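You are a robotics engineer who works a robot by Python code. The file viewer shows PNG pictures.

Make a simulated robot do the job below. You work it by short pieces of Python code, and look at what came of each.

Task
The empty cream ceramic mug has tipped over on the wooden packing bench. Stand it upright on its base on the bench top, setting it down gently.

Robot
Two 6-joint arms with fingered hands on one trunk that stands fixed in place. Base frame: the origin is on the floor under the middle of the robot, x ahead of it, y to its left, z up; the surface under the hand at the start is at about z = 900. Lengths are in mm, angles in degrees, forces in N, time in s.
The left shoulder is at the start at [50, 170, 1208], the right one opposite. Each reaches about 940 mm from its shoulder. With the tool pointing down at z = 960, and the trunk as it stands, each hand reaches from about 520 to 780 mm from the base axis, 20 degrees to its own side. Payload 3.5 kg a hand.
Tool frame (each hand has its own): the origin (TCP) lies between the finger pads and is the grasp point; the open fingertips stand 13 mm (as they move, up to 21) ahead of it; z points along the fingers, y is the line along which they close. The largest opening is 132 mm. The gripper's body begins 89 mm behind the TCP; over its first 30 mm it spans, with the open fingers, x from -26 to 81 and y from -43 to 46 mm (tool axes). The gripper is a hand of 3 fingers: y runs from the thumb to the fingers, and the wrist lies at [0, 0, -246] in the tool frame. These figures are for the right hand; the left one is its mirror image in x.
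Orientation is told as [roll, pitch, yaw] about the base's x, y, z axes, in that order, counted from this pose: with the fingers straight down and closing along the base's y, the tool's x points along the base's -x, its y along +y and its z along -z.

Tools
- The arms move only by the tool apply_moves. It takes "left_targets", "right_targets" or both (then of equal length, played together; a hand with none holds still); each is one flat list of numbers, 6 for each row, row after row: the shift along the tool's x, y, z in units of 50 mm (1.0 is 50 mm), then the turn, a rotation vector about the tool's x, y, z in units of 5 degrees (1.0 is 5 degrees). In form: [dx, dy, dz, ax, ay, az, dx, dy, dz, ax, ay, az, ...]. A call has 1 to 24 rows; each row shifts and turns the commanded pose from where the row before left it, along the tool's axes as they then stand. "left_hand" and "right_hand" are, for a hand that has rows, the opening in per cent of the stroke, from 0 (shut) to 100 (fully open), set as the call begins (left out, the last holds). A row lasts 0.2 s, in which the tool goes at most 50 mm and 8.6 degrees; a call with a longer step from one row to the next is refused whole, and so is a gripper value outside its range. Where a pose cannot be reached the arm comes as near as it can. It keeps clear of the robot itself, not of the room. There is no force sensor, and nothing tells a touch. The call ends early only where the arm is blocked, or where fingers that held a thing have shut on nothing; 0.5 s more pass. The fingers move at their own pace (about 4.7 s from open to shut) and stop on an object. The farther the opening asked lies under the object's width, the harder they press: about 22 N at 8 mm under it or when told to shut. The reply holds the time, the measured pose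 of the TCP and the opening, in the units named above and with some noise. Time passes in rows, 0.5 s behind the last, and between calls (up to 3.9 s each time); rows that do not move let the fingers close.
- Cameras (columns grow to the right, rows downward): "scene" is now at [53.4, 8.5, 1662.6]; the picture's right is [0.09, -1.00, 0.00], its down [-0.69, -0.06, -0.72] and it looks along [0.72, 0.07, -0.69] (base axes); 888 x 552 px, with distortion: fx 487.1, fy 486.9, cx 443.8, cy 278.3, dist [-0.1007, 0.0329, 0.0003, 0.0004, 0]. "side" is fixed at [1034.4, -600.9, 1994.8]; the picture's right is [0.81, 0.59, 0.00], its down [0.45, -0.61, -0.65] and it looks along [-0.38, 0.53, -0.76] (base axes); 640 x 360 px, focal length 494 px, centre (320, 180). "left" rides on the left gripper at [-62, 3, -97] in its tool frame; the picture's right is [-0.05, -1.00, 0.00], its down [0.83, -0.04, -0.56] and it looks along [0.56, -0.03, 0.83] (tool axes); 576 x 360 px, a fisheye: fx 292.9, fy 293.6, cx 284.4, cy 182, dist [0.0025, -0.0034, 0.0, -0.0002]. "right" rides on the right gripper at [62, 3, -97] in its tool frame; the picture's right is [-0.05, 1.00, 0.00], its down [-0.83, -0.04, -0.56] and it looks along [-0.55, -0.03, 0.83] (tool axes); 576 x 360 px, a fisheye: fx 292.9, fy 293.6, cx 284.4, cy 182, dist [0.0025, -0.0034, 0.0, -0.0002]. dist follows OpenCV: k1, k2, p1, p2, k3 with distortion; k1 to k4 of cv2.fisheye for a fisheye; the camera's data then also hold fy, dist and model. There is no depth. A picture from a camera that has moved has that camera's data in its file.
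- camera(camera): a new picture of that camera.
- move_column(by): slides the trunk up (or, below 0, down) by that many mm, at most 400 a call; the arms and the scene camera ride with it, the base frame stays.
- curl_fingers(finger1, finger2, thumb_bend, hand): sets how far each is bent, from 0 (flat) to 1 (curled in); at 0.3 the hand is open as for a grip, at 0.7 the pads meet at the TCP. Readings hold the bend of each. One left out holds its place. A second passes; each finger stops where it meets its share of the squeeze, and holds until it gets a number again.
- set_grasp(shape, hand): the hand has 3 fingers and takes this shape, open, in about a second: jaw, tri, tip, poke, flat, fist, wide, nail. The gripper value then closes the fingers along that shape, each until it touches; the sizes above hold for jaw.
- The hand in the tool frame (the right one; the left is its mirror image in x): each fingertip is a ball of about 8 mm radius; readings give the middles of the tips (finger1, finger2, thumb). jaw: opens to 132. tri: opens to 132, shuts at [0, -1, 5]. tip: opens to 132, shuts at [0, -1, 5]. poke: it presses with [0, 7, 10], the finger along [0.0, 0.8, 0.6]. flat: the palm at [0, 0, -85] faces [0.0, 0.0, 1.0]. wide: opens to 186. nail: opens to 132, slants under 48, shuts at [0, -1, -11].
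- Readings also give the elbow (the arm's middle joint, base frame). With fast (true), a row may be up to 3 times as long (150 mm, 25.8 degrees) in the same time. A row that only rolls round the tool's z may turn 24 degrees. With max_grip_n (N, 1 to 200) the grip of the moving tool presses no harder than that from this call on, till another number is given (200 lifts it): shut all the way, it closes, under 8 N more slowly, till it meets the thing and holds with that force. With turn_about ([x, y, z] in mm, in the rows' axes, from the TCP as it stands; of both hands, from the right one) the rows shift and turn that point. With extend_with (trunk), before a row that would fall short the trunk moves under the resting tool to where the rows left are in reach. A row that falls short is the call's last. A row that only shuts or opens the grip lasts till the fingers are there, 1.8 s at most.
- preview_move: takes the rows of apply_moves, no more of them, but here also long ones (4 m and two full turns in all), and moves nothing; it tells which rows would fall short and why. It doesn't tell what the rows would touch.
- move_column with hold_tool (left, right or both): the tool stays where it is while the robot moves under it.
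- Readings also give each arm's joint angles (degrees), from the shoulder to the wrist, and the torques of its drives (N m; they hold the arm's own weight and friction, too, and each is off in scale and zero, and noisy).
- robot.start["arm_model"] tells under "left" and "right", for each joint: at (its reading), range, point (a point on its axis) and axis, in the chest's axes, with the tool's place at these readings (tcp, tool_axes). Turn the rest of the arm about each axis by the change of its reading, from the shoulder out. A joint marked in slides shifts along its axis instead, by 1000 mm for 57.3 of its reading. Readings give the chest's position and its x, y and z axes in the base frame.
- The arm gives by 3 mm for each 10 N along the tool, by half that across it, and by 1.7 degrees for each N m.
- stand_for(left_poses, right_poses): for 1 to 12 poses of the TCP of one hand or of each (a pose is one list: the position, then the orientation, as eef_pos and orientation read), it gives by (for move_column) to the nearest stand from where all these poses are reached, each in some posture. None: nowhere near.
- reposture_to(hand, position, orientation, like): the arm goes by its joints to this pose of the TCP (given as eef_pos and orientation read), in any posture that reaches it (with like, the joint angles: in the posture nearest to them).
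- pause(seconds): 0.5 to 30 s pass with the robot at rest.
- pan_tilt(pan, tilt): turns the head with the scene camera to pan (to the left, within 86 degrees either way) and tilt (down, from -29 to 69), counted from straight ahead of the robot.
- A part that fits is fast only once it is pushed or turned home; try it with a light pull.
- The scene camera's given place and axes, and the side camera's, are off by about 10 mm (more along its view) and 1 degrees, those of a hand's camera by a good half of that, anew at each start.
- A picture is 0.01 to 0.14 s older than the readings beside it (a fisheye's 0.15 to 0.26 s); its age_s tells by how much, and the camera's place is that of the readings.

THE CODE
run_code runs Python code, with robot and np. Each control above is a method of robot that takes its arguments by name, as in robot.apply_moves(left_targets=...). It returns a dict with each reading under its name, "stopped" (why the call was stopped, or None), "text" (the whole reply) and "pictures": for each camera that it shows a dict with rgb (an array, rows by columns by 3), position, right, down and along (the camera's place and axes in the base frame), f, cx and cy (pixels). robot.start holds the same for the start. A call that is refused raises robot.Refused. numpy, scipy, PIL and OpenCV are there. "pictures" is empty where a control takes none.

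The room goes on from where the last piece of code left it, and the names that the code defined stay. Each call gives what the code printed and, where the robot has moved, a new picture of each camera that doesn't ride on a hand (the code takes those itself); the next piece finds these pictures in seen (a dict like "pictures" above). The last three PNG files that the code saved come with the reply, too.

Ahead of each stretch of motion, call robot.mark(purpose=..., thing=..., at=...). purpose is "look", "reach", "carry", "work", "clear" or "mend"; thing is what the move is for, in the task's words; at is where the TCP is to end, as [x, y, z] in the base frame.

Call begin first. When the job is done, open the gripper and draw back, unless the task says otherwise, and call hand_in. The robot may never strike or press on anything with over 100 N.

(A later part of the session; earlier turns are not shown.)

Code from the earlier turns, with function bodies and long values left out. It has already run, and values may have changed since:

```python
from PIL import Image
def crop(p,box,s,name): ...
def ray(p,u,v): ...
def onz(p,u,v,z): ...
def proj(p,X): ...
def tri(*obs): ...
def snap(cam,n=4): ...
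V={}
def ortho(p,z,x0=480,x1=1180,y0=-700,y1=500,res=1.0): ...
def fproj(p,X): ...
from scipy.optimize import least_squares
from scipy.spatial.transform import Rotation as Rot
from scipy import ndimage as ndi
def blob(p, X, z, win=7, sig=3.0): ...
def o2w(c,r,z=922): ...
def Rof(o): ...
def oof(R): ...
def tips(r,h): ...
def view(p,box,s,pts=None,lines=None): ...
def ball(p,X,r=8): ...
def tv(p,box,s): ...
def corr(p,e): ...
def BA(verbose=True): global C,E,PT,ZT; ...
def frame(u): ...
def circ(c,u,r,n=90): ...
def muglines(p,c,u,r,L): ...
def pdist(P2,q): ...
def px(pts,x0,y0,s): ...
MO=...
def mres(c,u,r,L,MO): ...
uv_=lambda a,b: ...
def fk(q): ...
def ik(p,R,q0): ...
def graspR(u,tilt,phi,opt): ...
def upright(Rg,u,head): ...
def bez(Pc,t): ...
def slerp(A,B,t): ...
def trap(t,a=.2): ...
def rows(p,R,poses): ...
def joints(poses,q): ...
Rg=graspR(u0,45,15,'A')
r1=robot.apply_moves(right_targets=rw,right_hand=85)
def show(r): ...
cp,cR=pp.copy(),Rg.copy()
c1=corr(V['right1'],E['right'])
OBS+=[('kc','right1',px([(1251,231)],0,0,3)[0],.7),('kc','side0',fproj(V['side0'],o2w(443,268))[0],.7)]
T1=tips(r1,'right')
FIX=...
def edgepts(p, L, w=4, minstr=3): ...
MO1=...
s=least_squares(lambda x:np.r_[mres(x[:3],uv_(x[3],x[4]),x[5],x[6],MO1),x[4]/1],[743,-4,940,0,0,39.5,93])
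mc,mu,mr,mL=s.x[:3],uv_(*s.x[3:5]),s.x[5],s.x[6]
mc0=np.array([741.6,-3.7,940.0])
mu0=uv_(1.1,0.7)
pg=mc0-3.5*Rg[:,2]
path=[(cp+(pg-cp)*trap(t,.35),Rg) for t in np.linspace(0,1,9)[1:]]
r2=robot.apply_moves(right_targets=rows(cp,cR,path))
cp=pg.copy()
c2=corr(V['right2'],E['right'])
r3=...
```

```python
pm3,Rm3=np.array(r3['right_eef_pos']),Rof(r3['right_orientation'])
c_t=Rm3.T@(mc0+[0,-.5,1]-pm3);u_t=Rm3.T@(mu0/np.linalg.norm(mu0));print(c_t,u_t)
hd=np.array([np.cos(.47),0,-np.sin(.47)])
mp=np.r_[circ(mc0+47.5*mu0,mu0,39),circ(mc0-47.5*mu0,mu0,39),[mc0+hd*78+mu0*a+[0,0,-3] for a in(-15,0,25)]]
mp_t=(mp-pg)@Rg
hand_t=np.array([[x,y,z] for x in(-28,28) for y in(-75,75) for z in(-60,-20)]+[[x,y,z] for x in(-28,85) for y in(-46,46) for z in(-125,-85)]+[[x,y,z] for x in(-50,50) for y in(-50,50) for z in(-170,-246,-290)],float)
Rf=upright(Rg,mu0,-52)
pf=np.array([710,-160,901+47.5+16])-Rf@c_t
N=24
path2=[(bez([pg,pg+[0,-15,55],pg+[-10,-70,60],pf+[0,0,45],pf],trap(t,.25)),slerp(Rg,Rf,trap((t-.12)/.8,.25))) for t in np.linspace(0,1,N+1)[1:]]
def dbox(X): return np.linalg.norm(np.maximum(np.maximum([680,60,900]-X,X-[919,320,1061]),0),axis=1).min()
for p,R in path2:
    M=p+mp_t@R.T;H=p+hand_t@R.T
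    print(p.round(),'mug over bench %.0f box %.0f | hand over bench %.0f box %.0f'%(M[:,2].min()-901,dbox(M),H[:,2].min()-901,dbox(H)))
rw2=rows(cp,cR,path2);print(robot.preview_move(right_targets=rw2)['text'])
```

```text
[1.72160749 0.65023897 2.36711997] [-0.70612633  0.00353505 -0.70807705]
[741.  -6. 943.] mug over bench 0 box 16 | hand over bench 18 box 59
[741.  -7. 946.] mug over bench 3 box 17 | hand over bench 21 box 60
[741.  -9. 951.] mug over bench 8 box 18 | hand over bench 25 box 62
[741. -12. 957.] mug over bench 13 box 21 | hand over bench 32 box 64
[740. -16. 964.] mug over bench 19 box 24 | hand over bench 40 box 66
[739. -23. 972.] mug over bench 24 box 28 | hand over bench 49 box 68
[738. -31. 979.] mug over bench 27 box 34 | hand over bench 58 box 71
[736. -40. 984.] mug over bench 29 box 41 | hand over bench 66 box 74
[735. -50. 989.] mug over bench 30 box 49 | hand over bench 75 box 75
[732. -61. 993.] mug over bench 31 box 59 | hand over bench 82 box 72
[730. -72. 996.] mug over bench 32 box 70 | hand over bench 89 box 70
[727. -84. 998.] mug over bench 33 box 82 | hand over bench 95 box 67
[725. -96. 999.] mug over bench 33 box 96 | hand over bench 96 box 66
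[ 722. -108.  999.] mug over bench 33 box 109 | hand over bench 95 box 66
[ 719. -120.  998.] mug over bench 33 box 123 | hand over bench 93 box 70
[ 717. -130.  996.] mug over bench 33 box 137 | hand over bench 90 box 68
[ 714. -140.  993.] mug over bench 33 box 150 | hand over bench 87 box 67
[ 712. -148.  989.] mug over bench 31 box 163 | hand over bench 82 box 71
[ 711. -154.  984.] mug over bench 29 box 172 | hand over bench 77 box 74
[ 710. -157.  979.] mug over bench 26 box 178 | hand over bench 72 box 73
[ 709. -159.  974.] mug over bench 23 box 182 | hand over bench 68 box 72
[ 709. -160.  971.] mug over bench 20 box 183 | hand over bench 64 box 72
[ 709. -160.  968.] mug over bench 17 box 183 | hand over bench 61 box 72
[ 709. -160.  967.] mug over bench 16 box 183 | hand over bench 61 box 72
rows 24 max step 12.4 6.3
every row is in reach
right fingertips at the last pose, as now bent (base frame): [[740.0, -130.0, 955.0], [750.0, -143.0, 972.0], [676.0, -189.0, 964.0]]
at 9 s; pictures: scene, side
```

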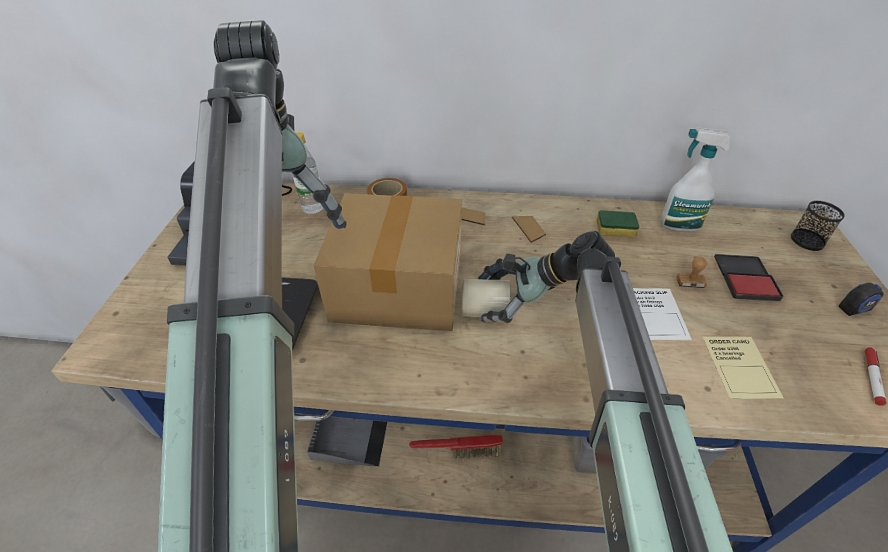

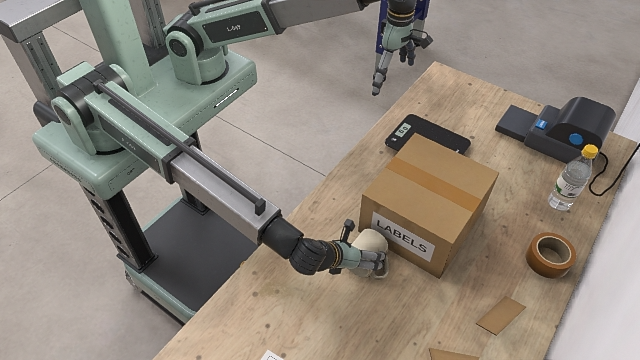

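```python
robot.mark(purpose='carry',thing='cream ceramic mug',at=(pf-[0,0,16]).round(1).tolist())
r4=robot.apply_moves(right_targets=rw2);show(r4);cp,cR=pf.copy(),Rf.copy();print(pf,oof(Rf))
for c in ('right','scene','side'): V[c+'4']=snap(c)
p4,R4=np.array(r4['right_eef_pos']),Rof(r4['right_orientation'])
m4,u4=p4+R4@c_t,R4@u_t
cc={c:corr(V[c+'4'],E[c]) for c in ('right','scene','side')}
def around(p,X,h,s,lines=None):
    u=fproj(p,X)[0].round().astype(int);H,W=p['rgb'].shape[:2];u=np.clip(u,h,[W-h,H-h]);print('crop origin',u-h)
    return view(p,(u[0]-h,u[1]-h,u[0]+h,u[1]+h),s,None,lines)
Image.fromarray(view(cc['right'],(0,0,576,360),2,np.array(list(PT.values())),muglines(cc['right'],m4,u4,38.7,94))).save('a.png')
Image.fromarray(np.vstack([np.hstack([around(cc[c],m4,42,8,muglines(cc[c],m4,u4,38.7,94)),around(cc[c],m4,42,8)]) for c in('scene','side')])).save('b.png')
```

```text
None {'t': 13.8, 'right_eef_pos': [708.7, -159.8, 967.9], 'right_orientation': [0.1, -44.6, -52.5], 'right_grip_width': 69.6, 'right_shape': 'jaw', 'right_bend': [0.49, 0.49, 0.49], 'right_fingertips': [[12.0, 42.8, 5.0], [-12.3, 42.9, 5.4], [0.3, -44.4, 3.9]], 'right_joint angles': [-14.9, 83.6, 0.0, 8.9, -43.8, -69.4, -12.0], 'right_joint torques': [1.08, 15.07, -0.73, -3.13, -1.17, 0.32, -0.07], 'right_elbow': [507.3, -51.5, 1155.4], "right joints allow a turn about the tool's z of": [180.0, -160.0], 'chest position': [-0.2, 0.4, 1207.3]}
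[ 709.20575482 -160.04983785  967.39079414] [  0.20918731 -44.83250272 -52.29670285]
crop origin [523 264]
crop origin [523 264]
crop origin [275 245]
crop origin [275 245]
at 14 s; pictures: scene, side, a.png, b.png
```

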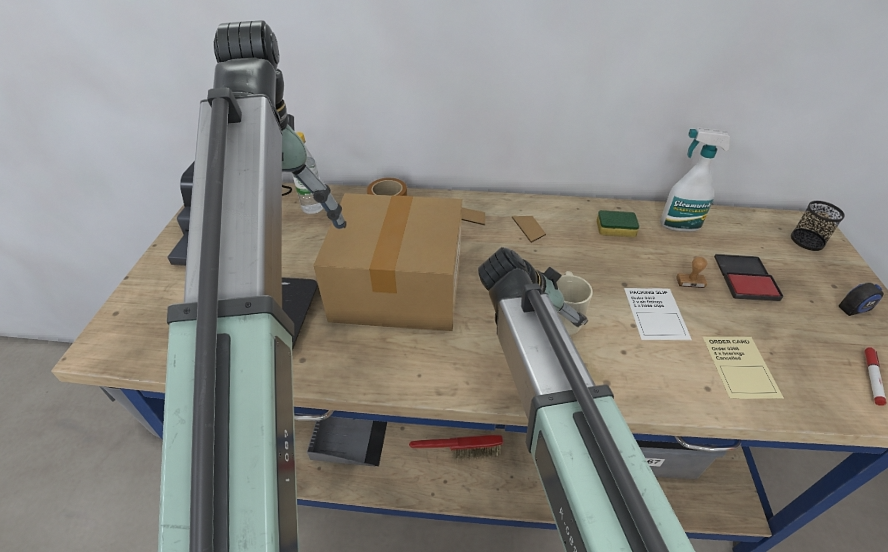

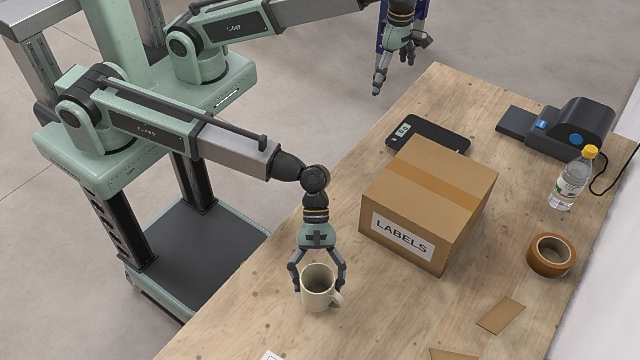

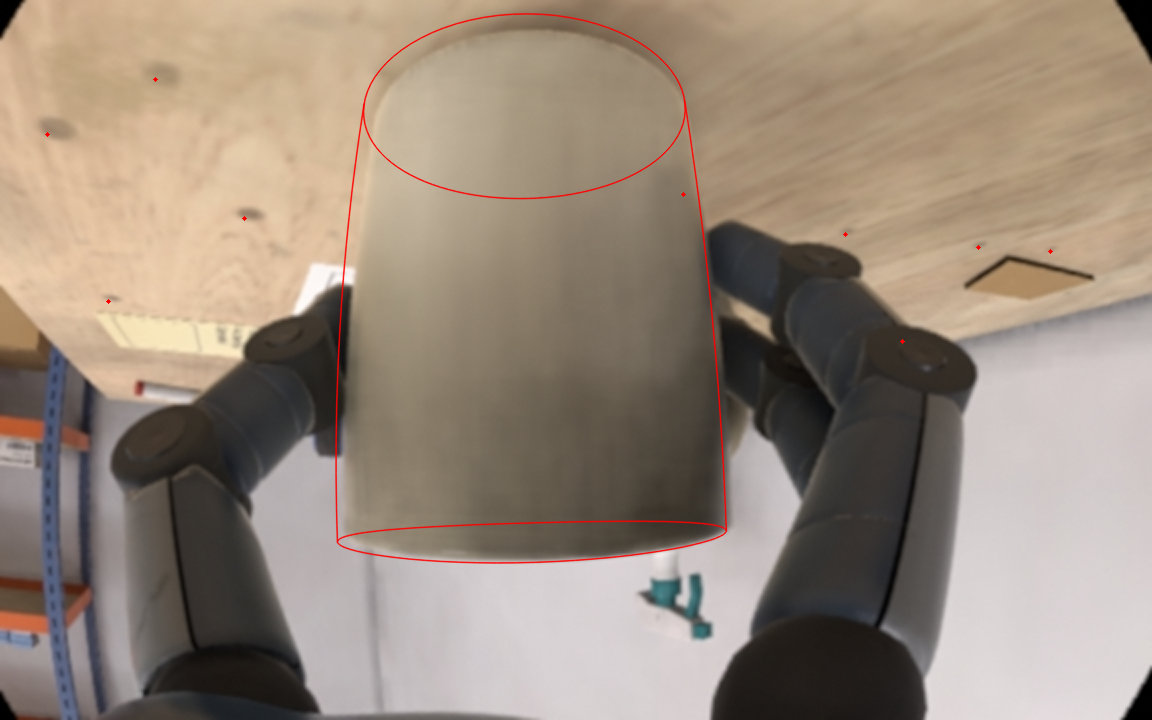

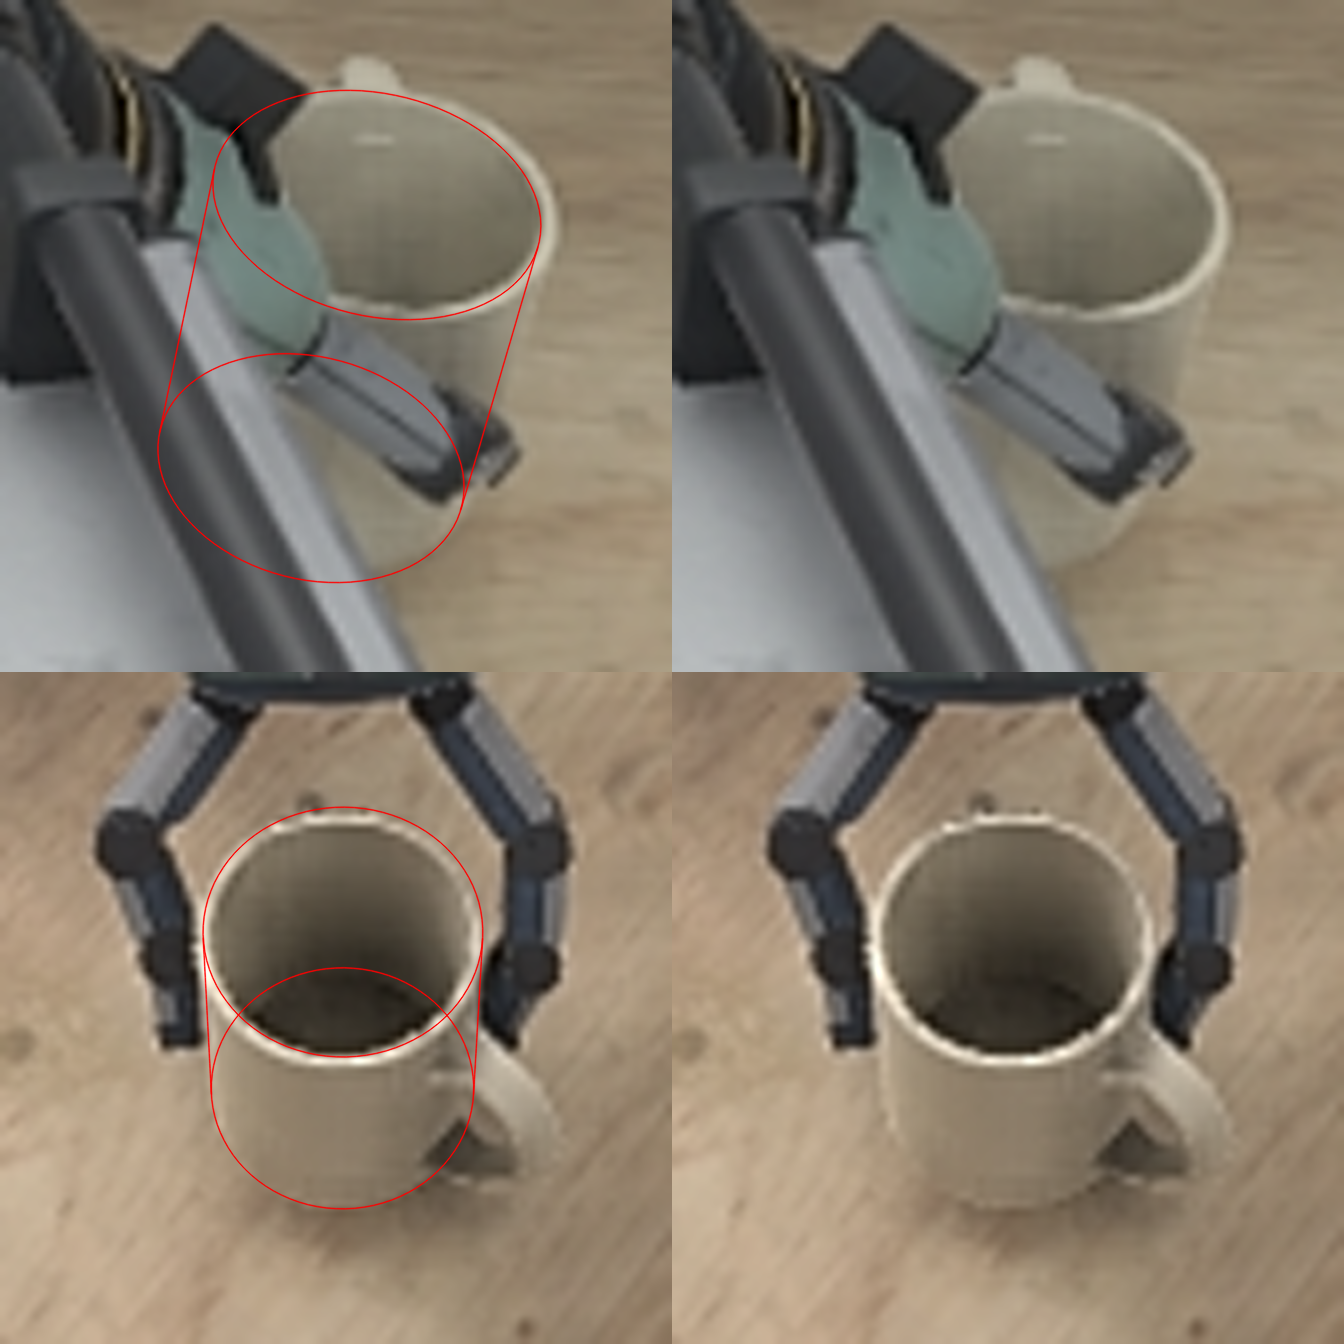

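```python
for v,ks in (('right2',('k7','k2','k10')),('right4',('k5','k3','k4','k14','k10','k9'))):
    c=corr(V[v],E['right'])
    for k in ks:
        uv,Y,s=blob(c,PT[k],ZT,win=9);print(v,k,(Y-PT[k]).round(1),round(s,1),(uv*2).round());OBS.append((k,v,uv,1.5 if k in('k3','k5') else .6))
OBS+=[('kb','right2',px([(325,138)],0,0,2)[0],.8),('kc','right2',px([(930,219)],0,0,2)[0],.8)]
BA()
def conelines(p,c,u,r1,r0,L):
    u=u/np.linalg.norm(u);d=p['position']-c;h=d@u;d=d-u*h;D=np.linalg.norm(d);d/=D;e=np.cross(u,d);out=[circ(c+u*L/2,u,r1),circ(c-u*L/2,u,r0)]
    rh=(r0+r1)/2+(r1-r0)*h/L;t=np.linspace(0,1,30)[:,None]
    for s in (1,-1):
        o=(d*rh/D+s*e*np.sqrt(1-(rh/D)**2));out.append(c+o*(r0+(r1-r0)*t)+(t-.5)*L*u)
    return out
def cres(c,u,sh,MO):
    out=[]
    for v,k,pts,sg in MO:
        Ls=[fproj(C[v],l) for l in conelines(C[v],c,u,*sh)]
        for q in pts: out.append((pdist(Ls[0],q) if k=='rim' else pdist(Ls[1],q) if k=='base' else min(pdist(l,q) for l in Ls[2:]))/sg)
    return np.array(out)
MA=[(v,k,p,.5 if v[0]=='s' else .8) for v,k,p in MO1]+[
('right2','side',px([(376,170),(364,270),(356,380),(352,480),(701,170),(714,270),(724,380),(729,470)],0,0,2),1.5),
('right2','base',px([(410,76),(470,41),(540,31),(610,42),(665,72)],0,0,2),1.5),
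('right2','rim',px([(400,545),(540,550),(680,538)],0,0,2),1.5)]
MB=[('right4','side',px([(366,190),(355,275),(345,420),(343,500),(699,180),(712,280),(723,400),(729,500)],0,0,2),1.5),
('right4','base',px([(400,78),(460,42),(535,29),(610,41),(662,72)],0,0,2),1.5),
('right4','rim',px([(400,552),(540,559),(680,546)],0,0,2),1.5),
('scene4','rim',px([(330,88),(440,98),(510,140),(552,195),(556,240),(520,295),(450,319),(380,317)],523,264,8),.5),
('scene4','side',px([(536,305),(510,385)],523,264,8),.5),
('scene4','base',px([(395,567),(435,548),(465,515)],523,264,8),.8),
('side4','rim',px([(338,141),(240,178),(198,268),(240,357),(338,394),(436,358),(479,268),(438,180)],275,245,8),.5),
('side4','side',px([(206,350),(214,420)],275,245,8),.6),
('side4','base',px([(280,522),(340,537),(400,523)],275,245,8),.7)]
f=lambda x:np.r_[cres(x[:3],uv_(x[3],x[4]),x[10:],MA),cres(x[5:8],np.array([*np.tan(np.radians(x[8:10])),1]),x[10:],MB)]
s=least_squares(f,[742,-4,940,1,1,*m4,0,0,39.5,37.5,93],loss='soft_l1');print(s.x.round(2),np.sqrt(np.mean(s.fun**2)))
mB,uB,sh=s.x[5:8],np.array([*np.tan(np.radians(s.x[8:10])),1]),s.x[10:];uB/=np.linalg.norm(uB)
print('sd',np.sqrt(np.diag(np.linalg.inv(s.jac.T@s.jac))).round(2));print('gap',mB[2]-sh[2]/2-ZT,'lying gap',s.x[2]-(sh[0]+sh[1])/2-ZT)
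Image.fromarray(np.hstack([view(C[v],(150,0,390,300),3,None,conelines(C[v],c_,u_,*sh)) for v,c_,u_ in(('right2',s.x[:3],uv_(*s.x[3:5])),('right4',mB,uB))])).save('a.png')
Image.fromarray(np.hstack([around(C[c+'4'],m4,42,7,conelines(C[c+'4'],mB,uB,*sh)) for c in('scene','side')]+[around(C['scene0'],mc,42,7,conelines(C['scene0'],s.x[:3],uv_(*s.x[3:5]),*sh))])).save('b.png')
```

```text
right2 k7 [ 4.3 -1.   0. ] -8.2 [87. 42.]
right2 k2 [-6.2  9.5 -0. ] -18.8 [ -9. 557.]
right2 k10 [8.5 8.5 0. ] -0.2 [892. 750.]
right4 k5 [ 2.4  3.  -0. ] -8.8 [163.  73.]
right4 k3 [ 3.   3.6 -0. ] -11.5 [ 53. 129.]
right4 k4 [1.7 4.8 0. ] -18.2 [249. 213.]
right4 k14 [ 3.6  8.  -0. ] -11.7 [112. 297.]
right4 k10 [-2.2  2.4  0. ] -5.4 [847. 231.]
right4 k9 [-3.5  1.8  0. ] -7.0 [979. 244.]
ZT 900.67 +- 0.61 rms 1.85
scene [-6.83 10.68 -9.93 -0.02 -0.28  0.06]
side [ 1.1   0.34  5.62 -0.5   0.18  0.03]
right [ 7.34  7.75 -8.32 -0.04  0.1  -0.34]
left [ 4.65 -0.87  3.9  -0.05  0.19 -0.05]
out k2 right2 [ 9.  12.1]
out k10 right2 [-6.2  8.1]
[ 742.43   -3.65  938.95    0.97    1.07  711.94 -162.14  966.47   -0.52   -1.08   39.68   38.3    93.29] 1.3909764352441727
sd [0.22 0.33 0.47 0.34 0.56 0.3  0.33 0.34 0.46 0.5  0.22 0.3  0.5 ]
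gap 19.15948181270778 lying gap -0.7086480406238707
crop origin [523 264]
crop origin [275 244]
crop origin [444 256]
at 14 s; pictures: a.png, b.png
```

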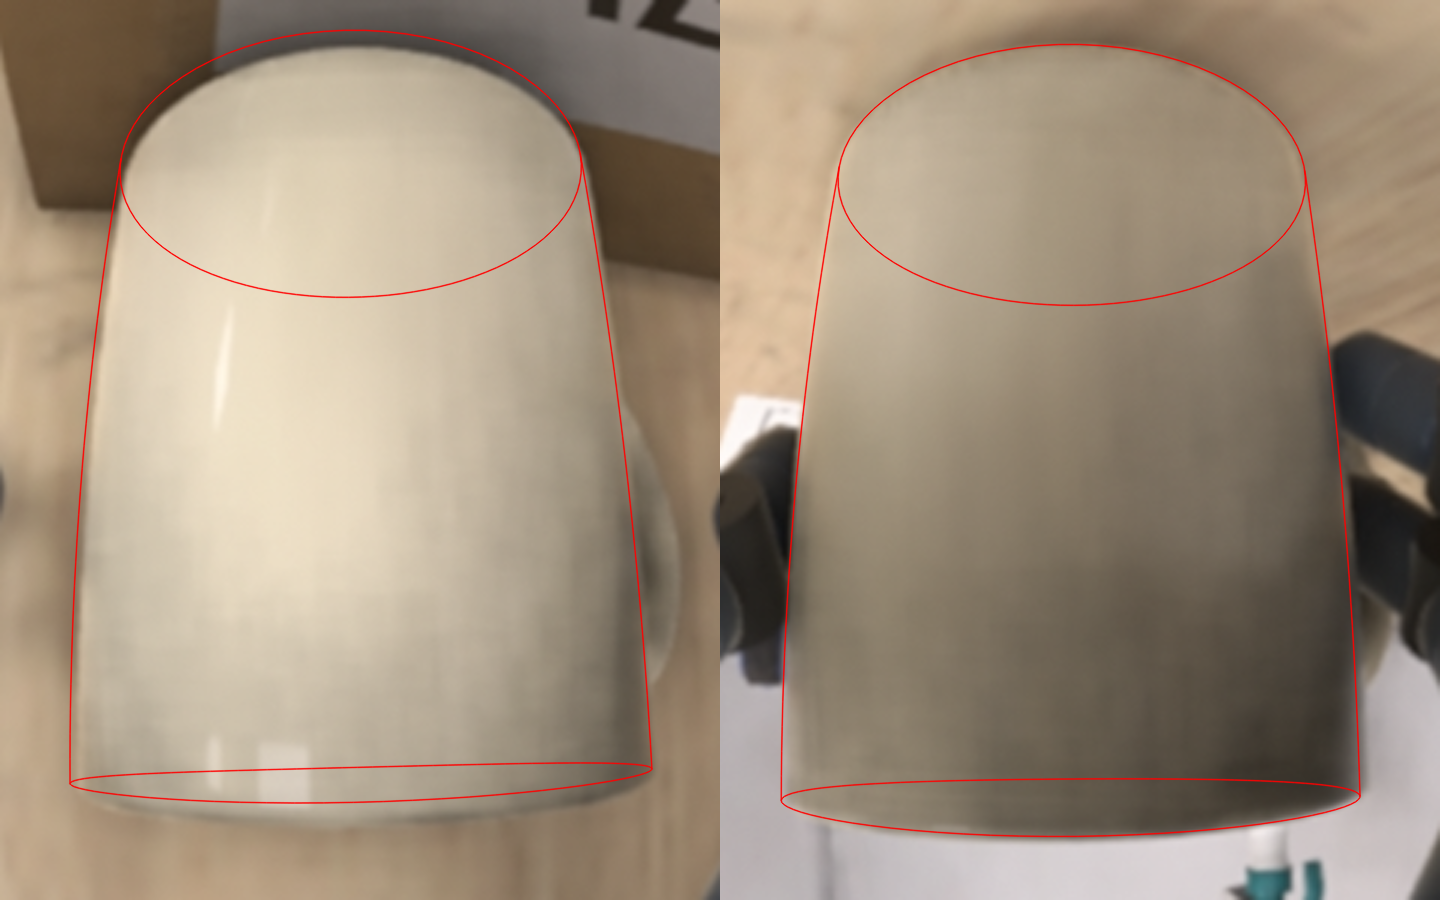

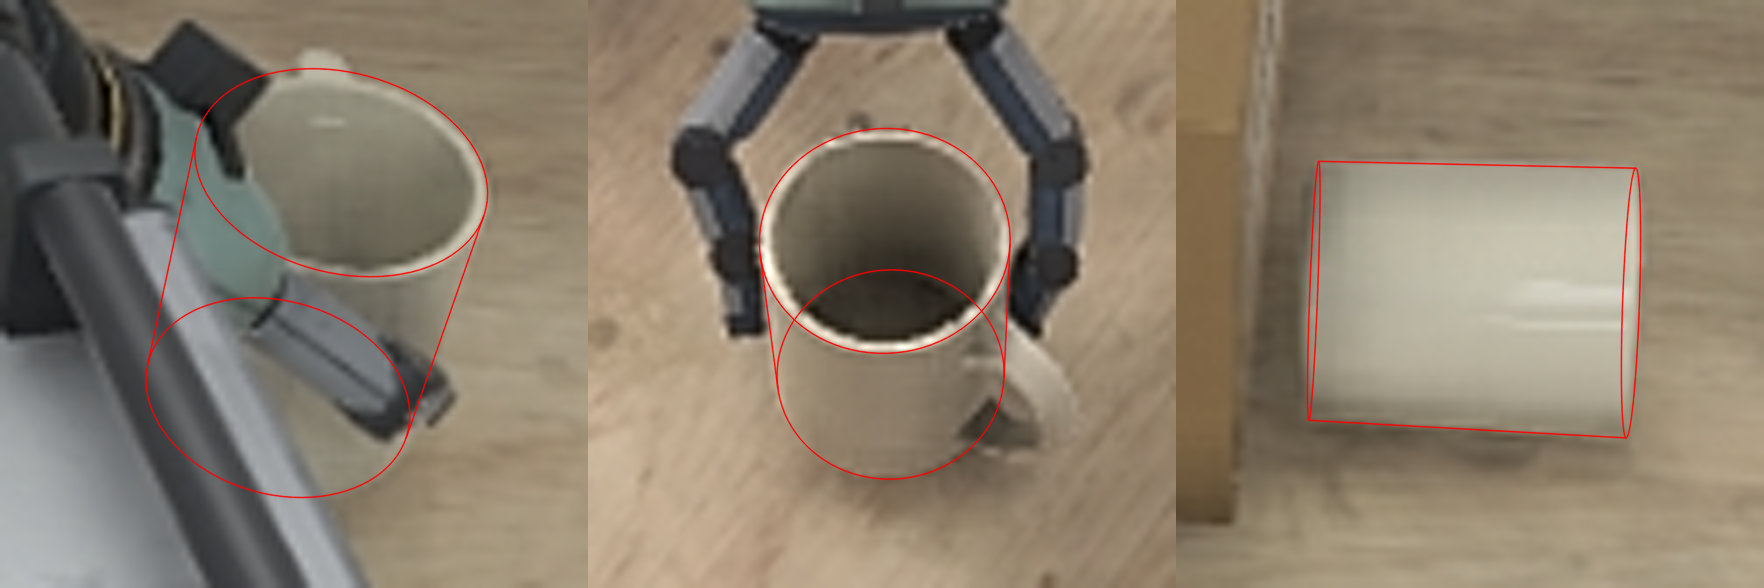

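```python
OBS[:]=[o for o in OBS if not(o[1]=='right2' and o[0] in('k2','k10'))]
OBS+=[('k9','right2',px([(1000,627)],0,0,2)[0],.7),('k2','right2',px([(12,590)],0,0,2)[0],1.)]
BA()
s=least_squares(f,s.x,loss='soft_l1');print(s.x.round(2),np.sqrt(np.mean(s.fun**2)))
mB,uB,sh=s.x[5:8],np.array([*np.tan(np.radians(s.x[8:10])),1]),s.x[10:];uB/=np.linalg.norm(uB)
print('gap',mB[2]-sh[2]/2-ZT,'lying gap',s.x[2]-(sh[0]+sh[1])/2-ZT)
for r in (r1,r2,r3,r4): print(fk(r['right_joint angles'])[0].round(1),r['right_eef_pos'])
```

```text
ZT 900.16 +- 0.56 rms 0.44
scene [-6.98 10.13 -9.7  -0.06 -0.26  0.09]
side [-0.72  0.79  6.21 -0.51  0.26  0.04]
right [ 7.12  6.73 -7.71 -0.13  0.09 -0.36]
left [ 4.8  -0.78  3.98  0.03  0.16 -0.03]
[ 742.45   -3.71  938.59    0.97    1.17  711.86 -162.56  965.76   -0.53   -0.91   39.64   38.29   93.13] 0.8763305299780169
gap 19.03210771191334 lying gap -0.5350354857275761
[ 721.3  -84.1 1019.2] [722.9, -83.3, 1018.3]
[739.8  -6.8 943.4] [741.4, -7.3, 941.3]
[740.3  -6.9 943.4] [740.9, -7.1, 941.3]
[ 708.1 -159.6  968.9] [708.7, -159.8, 967.9]
at 14 s; pictures: none, as the robot has not moved
```

```python
ax=np.cross(uB,[0,0,1.]);Rl=Rot.from_rotvec(ax*0.8).as_matrix()@cR
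dz=np.cumsum([1.5,3,3.5,3,2,1.5,1,1,.8,.8,.7,.6]);print(dz[-1])
path3=[(cp-[0,0,d],slerp(cR,Rl,min(1,d/12))) for d in dz]
robot.mark(purpose='carry',thing='cream ceramic mug',at=path3[-1][0].round(1).tolist())
r5=robot.apply_moves(right_targets=rows(cp,cR,path3));show(r5);cp,cR=path3[-1];print(cp,oof(cR))
for c in ('right','scene','side'): V[c+'5']=snap(c)
cc={c:corr(V[c+'5'],E[c]) for c in ('right','scene','side')}
m5=np.array([mB[0],mB[1],ZT+sh[2]/2+.5]);up=np.array([0,0,1.])
Image.fromarray(view(cc['right'],(0,0,576,360),2,np.array(list(PT.values())),conelines(cc['right'],m5,up,*sh))).save('a.png')
Image.fromarray(np.vstack([np.hstack([around(cc[c],m5,42,7,conelines(cc[c],m5,up,*sh)),around(cc[c],m5,42,7)]) for c in('scene','side')])).save('b.png')
Image.fromarray(np.vstack([view(V[v],(170,0,370,80),6) for v in('right4','right5')]+[view(V[v],(170,240,370,300),6) for v in('right4','right5')])).save('c.png')
```

```text
19.400000000000002
rows 12 max step 3.5 0.2
None {'t': 16.4, 'right_eef_pos': [708.8, -159.7, 951.3], 'right_orientation': [-0.5, -45.0, -52.0], 'right_grip_width': 69.8, 'right_shape': 'jaw', 'right_bend': [0.49, 0.49, 0.49], 'right_fingertips': [[12.0, 42.8, 5.0], [-12.3, 42.9, 5.4], [0.3, -44.4, 3.9]], 'right_joint angles': [-15.0, 81.9, 0.0, 9.1, -44.6, -68.5, -10.8], 'right_joint torques': [0.15, 8.7, -0.63, -2.15, 0.58, 0.04, -0.08], 'right_elbow': [507.7, -44.1, 1140.1], "right joints allow a turn about the tool's z of": [180.0, -160.0], 'chest position': [-0.5, 0.2, 1206.9]}
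[ 709.20575482 -160.04983785  947.99079414] [ -0.89859485 -45.1404813  -51.51355223]
crop origin [523 269]
crop origin [523 269]
crop origin [275 249]
crop origin [275 249]
at 16 s; pictures: scene, side, a.png, b.png, c.png
```

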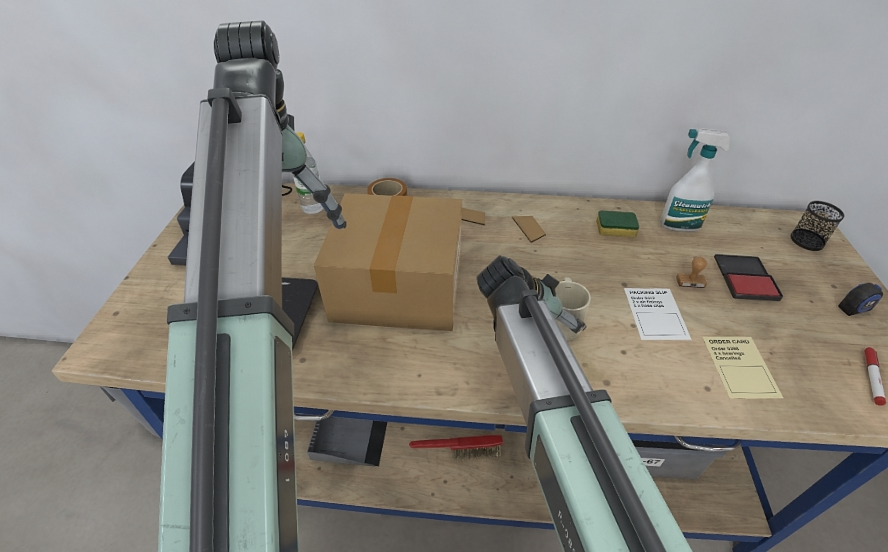

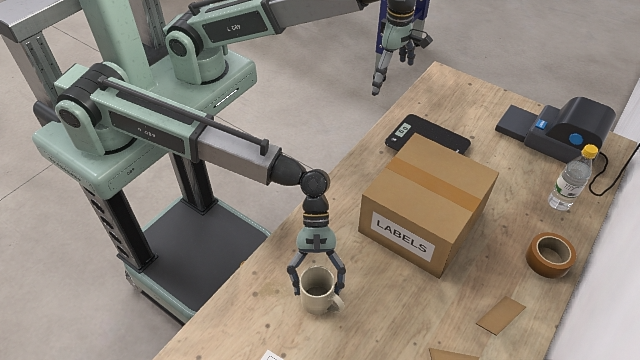

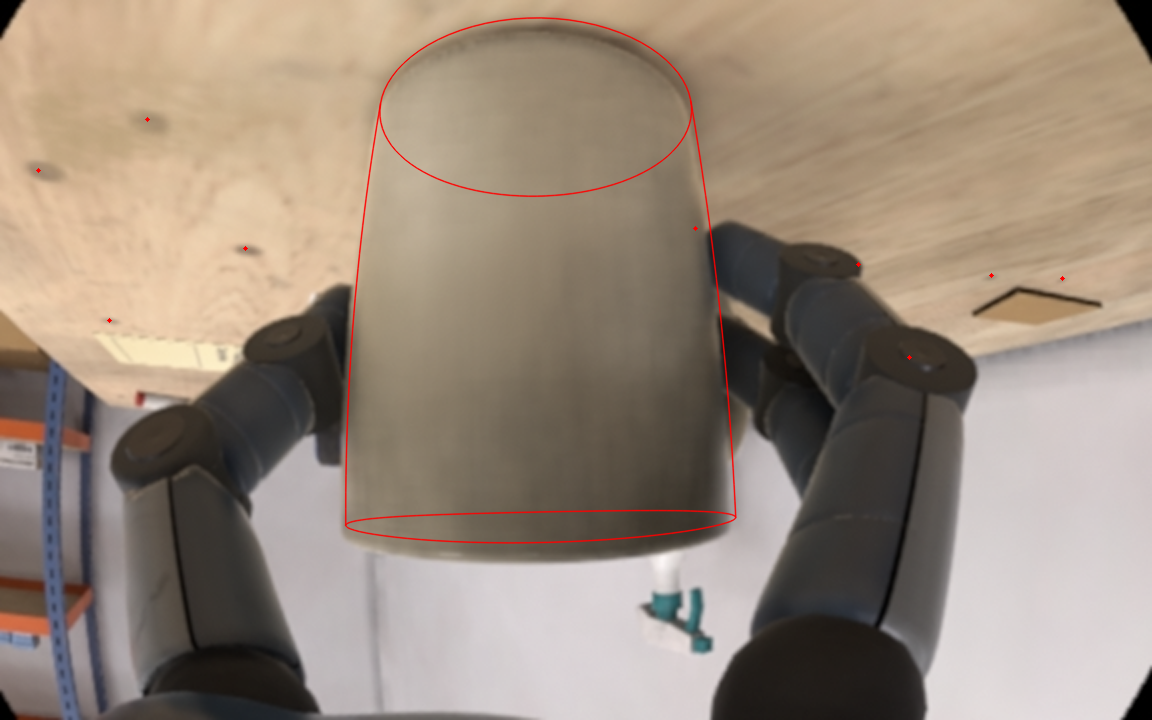

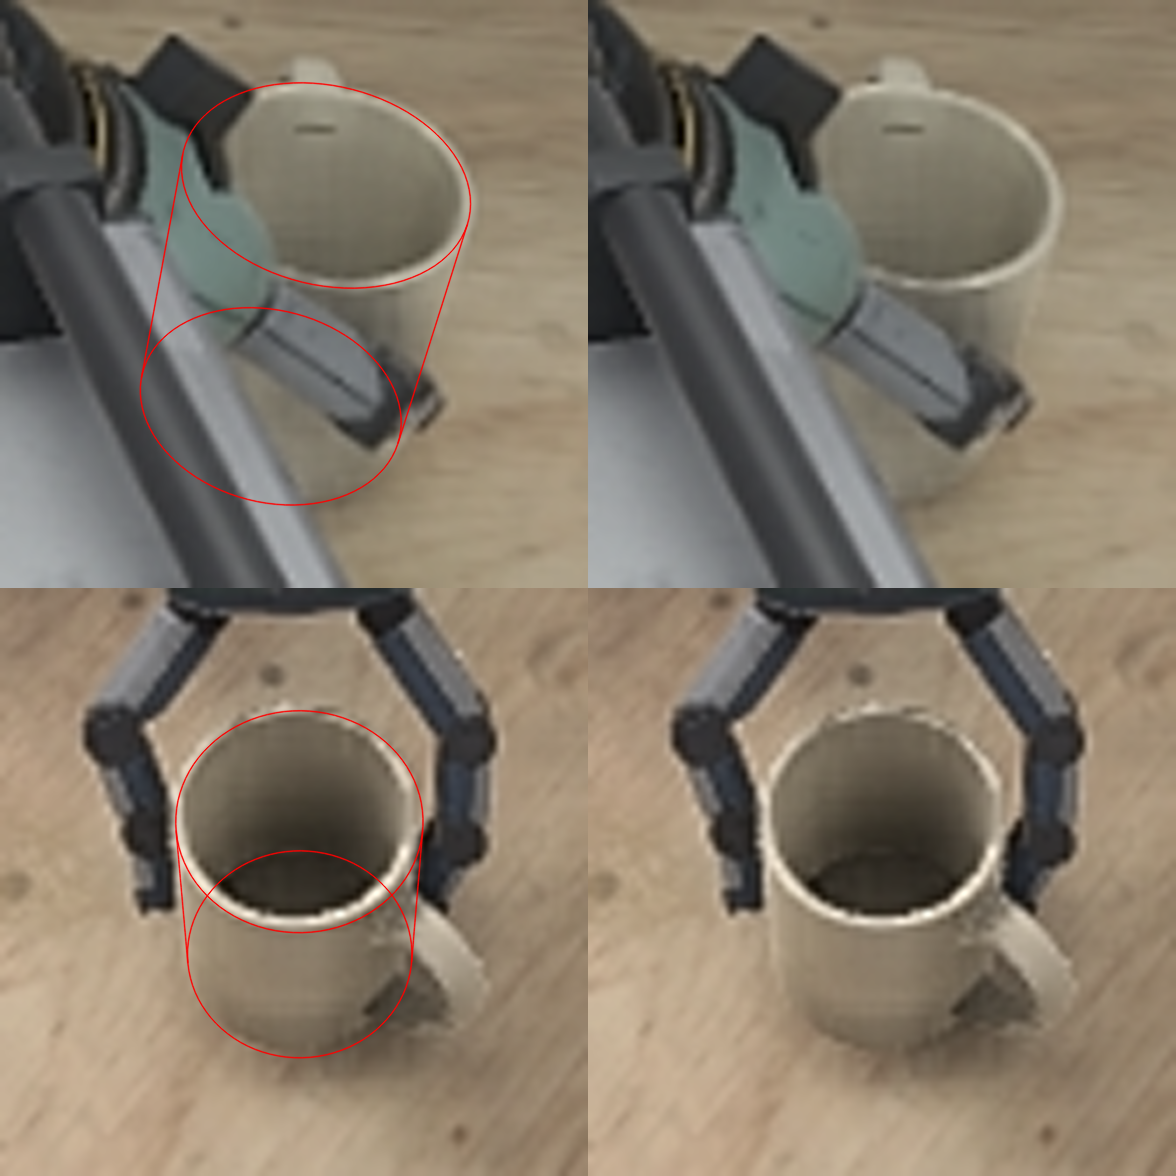

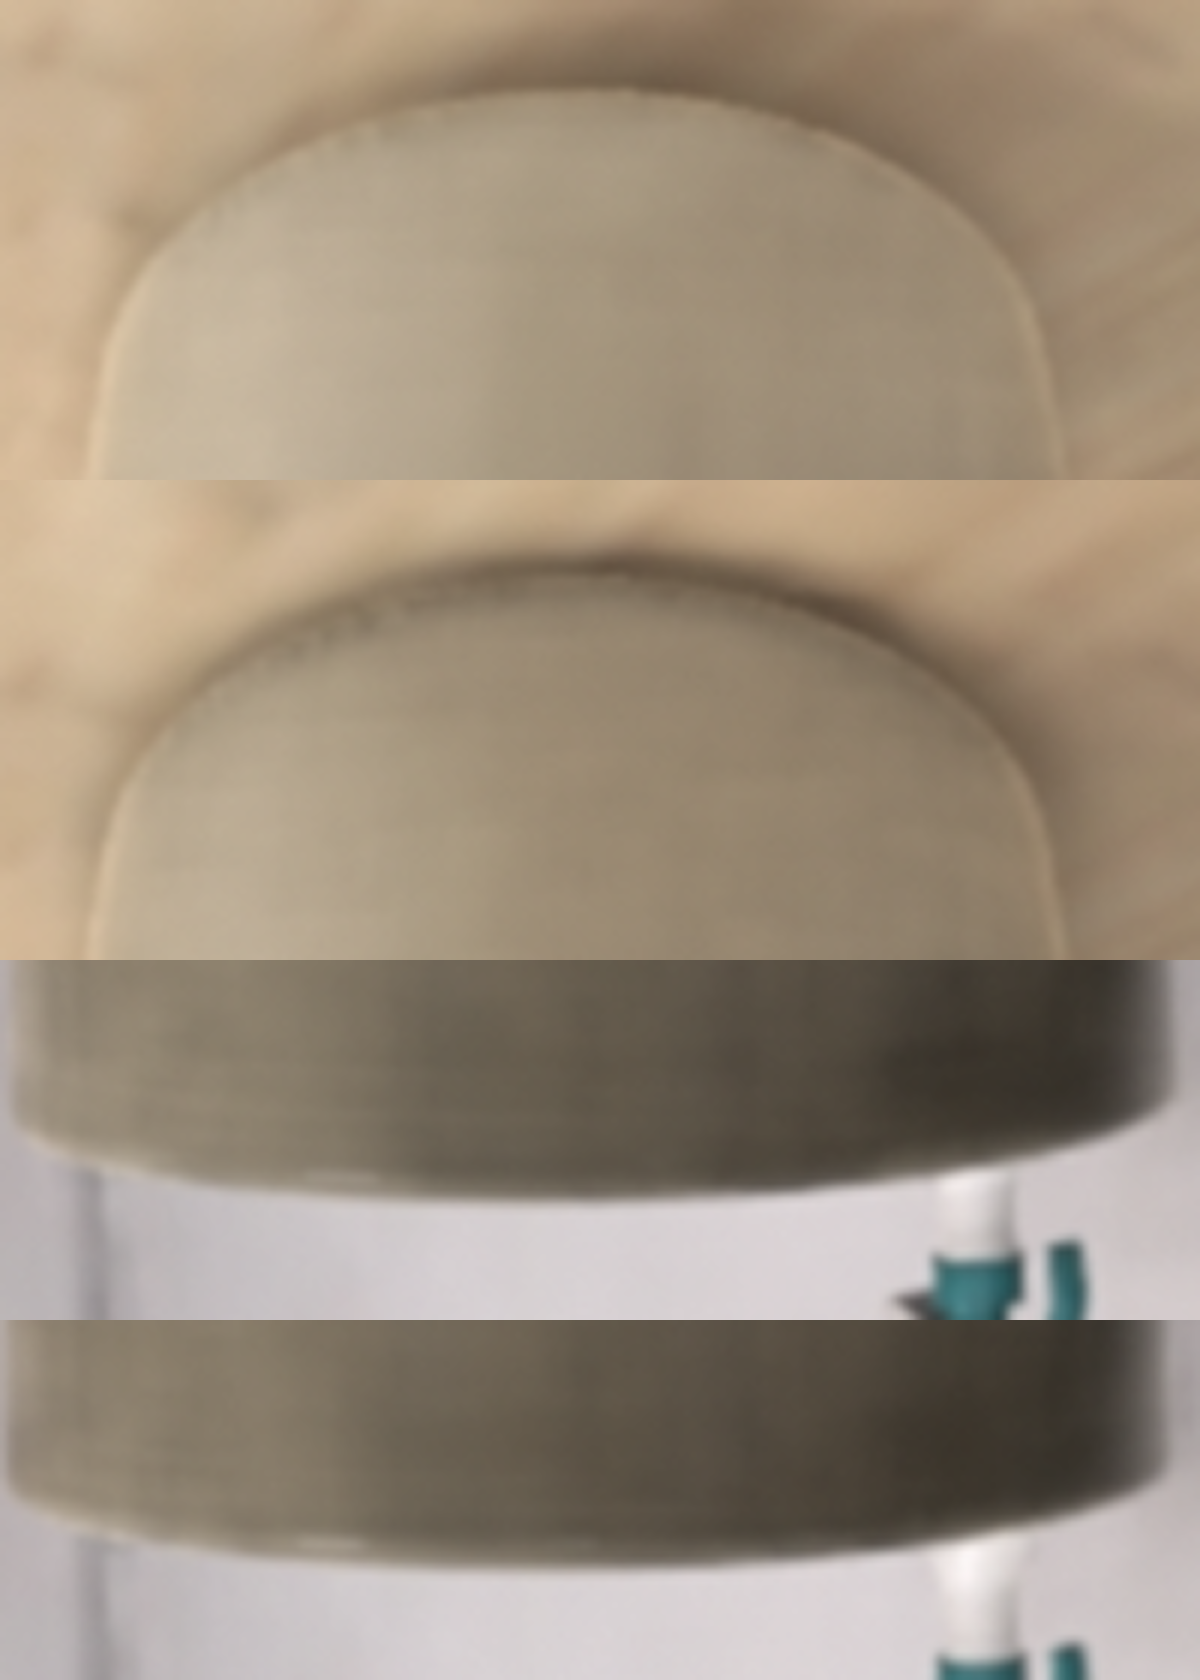

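```python
pe=cp-70*cR[:,2]+[-15,-5,115]
path4=[(bez([cp,cp-45*cR[:,2]+[0,0,30],pe],trap(t,.35)),cR) for t in np.linspace(0,1,11)[1:]]
print('box clearance',min(dbox(p+hand_t@R.T) for p,R in path4).round(),pe.round())
rw4=rows(cp,cR,path4);pv=robot.preview_move(right_targets=rw4);print(pv['text'])
robot.mark(purpose='clear',thing='cream ceramic mug',at=pe.round(1).tolist())
r6=robot.apply_moves(right_targets=[0]*6,right_hand=85);show(r6)
if r6['right_grip_width']>100 and 'every row' in pv['text']:
    r7=robot.apply_moves(right_targets=rw4,right_hand=100);show(r7);cp=pe
for c in ('right','scene','side'): V[c+'7']=snap(c)
cc={c:corr(V[c+'7'],E[c]) for c in ('right','scene','side')}
m5=np.array([mB[0],mB[1],949.3])
Image.fromarray(view(cc['right'],(0,0,576,360),2)).save('a.png')
Image.fromarray(np.vstack([np.hstack([around(cc[c],m5,42,7,conelines(cc[c],m5,up,*sh)),around(cc[c],m5,42,7)]) for c in('scene','side')])).save('b.png')
```

```text
box clearance 66.0 [ 664. -126. 1112.]
rows 10 max step 28.4 0.0
every row is in reach
right fingertips at the last pose, as now bent (base frame): [[695.0, -96.0, 1100.0], [705.0, -109.0, 1117.0], [631.0, -155.0, 1110.0]]
None {'t': 17.8, 'right_eef_pos': [709.1, -158.7, 947.1], 'right_orientation': [-1.0, -44.8, -51.6], 'right_grip_width': 112.7, 'right_shape': 'jaw', 'right_bend': [0.36, 0.36, 0.36], 'right_fingertips': [[12.1, 64.2, 4.8], [-11.5, 64.5, 6.3], [0.0, -64.4, 4.7]], 'right_joint angles': [-15.0, 81.6, 0.0, 9.1, -44.5, -68.6, -10.9], 'right_joint torques': [0.97, 13.89, -0.9, -3.42, -0.69, 0.23, -0.01], 'right_elbow': [509.0, -46.0, 1138.1], "right joints allow a turn about the tool's z of": [180.0, -160.0], 'chest position': [-0.0, -0.1, 1206.3]}
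None {'t': 20.3, 'right_eef_pos': [663.7, -124.4, 1113.2], 'right_orientation': [-0.9, -44.8, -51.6], 'right_grip_width': 130.9, 'right_shape': 'jaw', 'right_bend': [0.3, 0.3, 0.31], 'right_fingertips': [[12.6, 74.0, 5.4], [-12.3, 74.7, 4.9], [-0.3, -75.1, 4.5]], 'right_joint angles': [-19.8, 98.5, 0.0, 7.2, -42.5, -84.1, -19.2], 'right_joint torques': [0.56, 12.84, -0.88, 3.56, -0.7, 0.16, -0.06], 'right_elbow': [465.2, -18.3, 1272.4], "right joints allow a turn about the tool's z of": [190.0, -150.0], 'chest position': [-0.1, -0.1, 1206.3]}
crop origin [523 268]
crop origin [523 268]
crop origin [275 249]
crop origin [275 249]
at 20 s; pictures: scene, side, a.png, b.png
```

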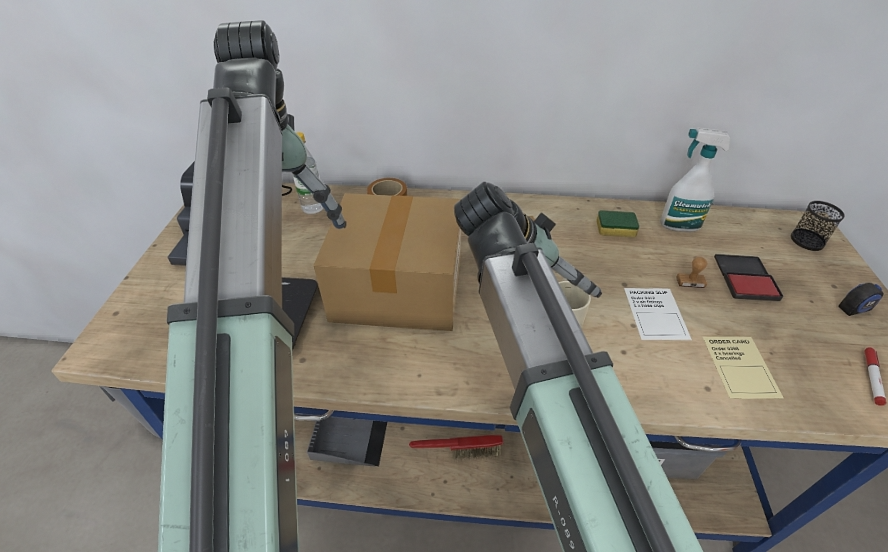

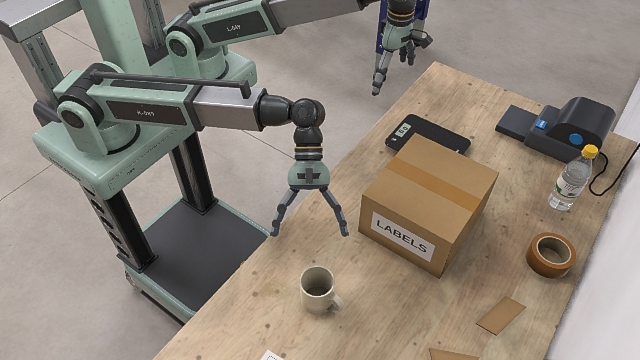

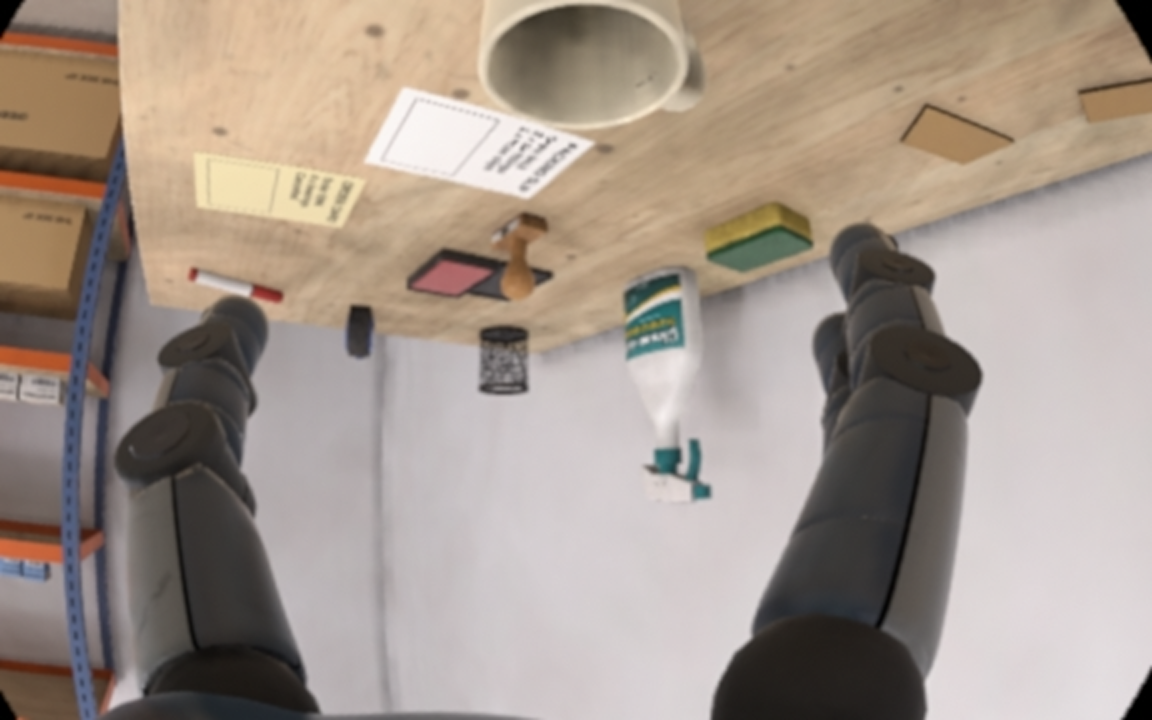

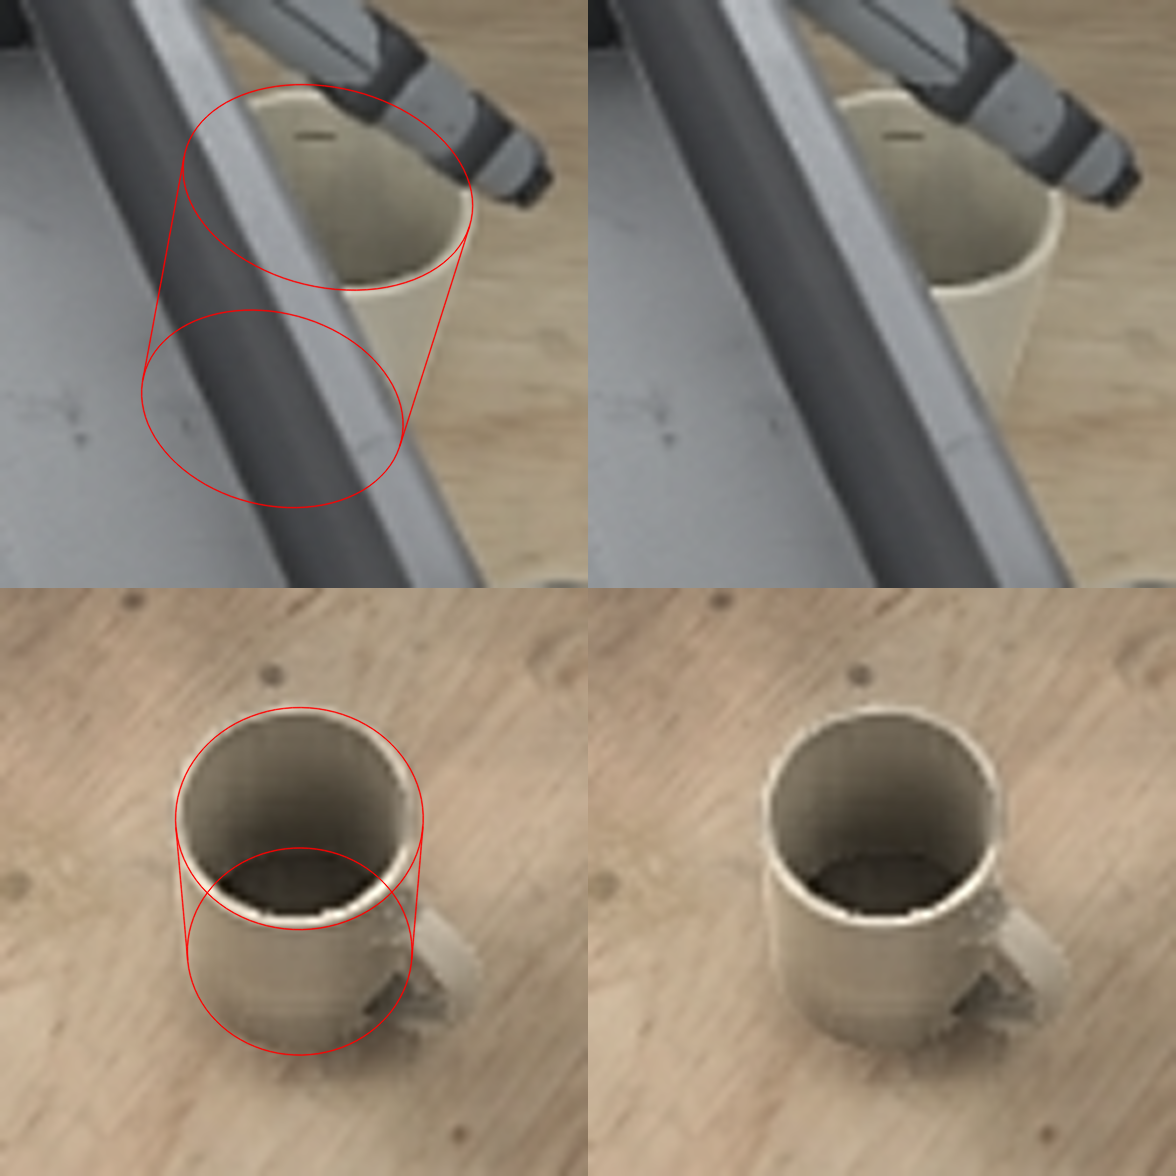

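Request:
hand_in()

```text
Handed in.
```

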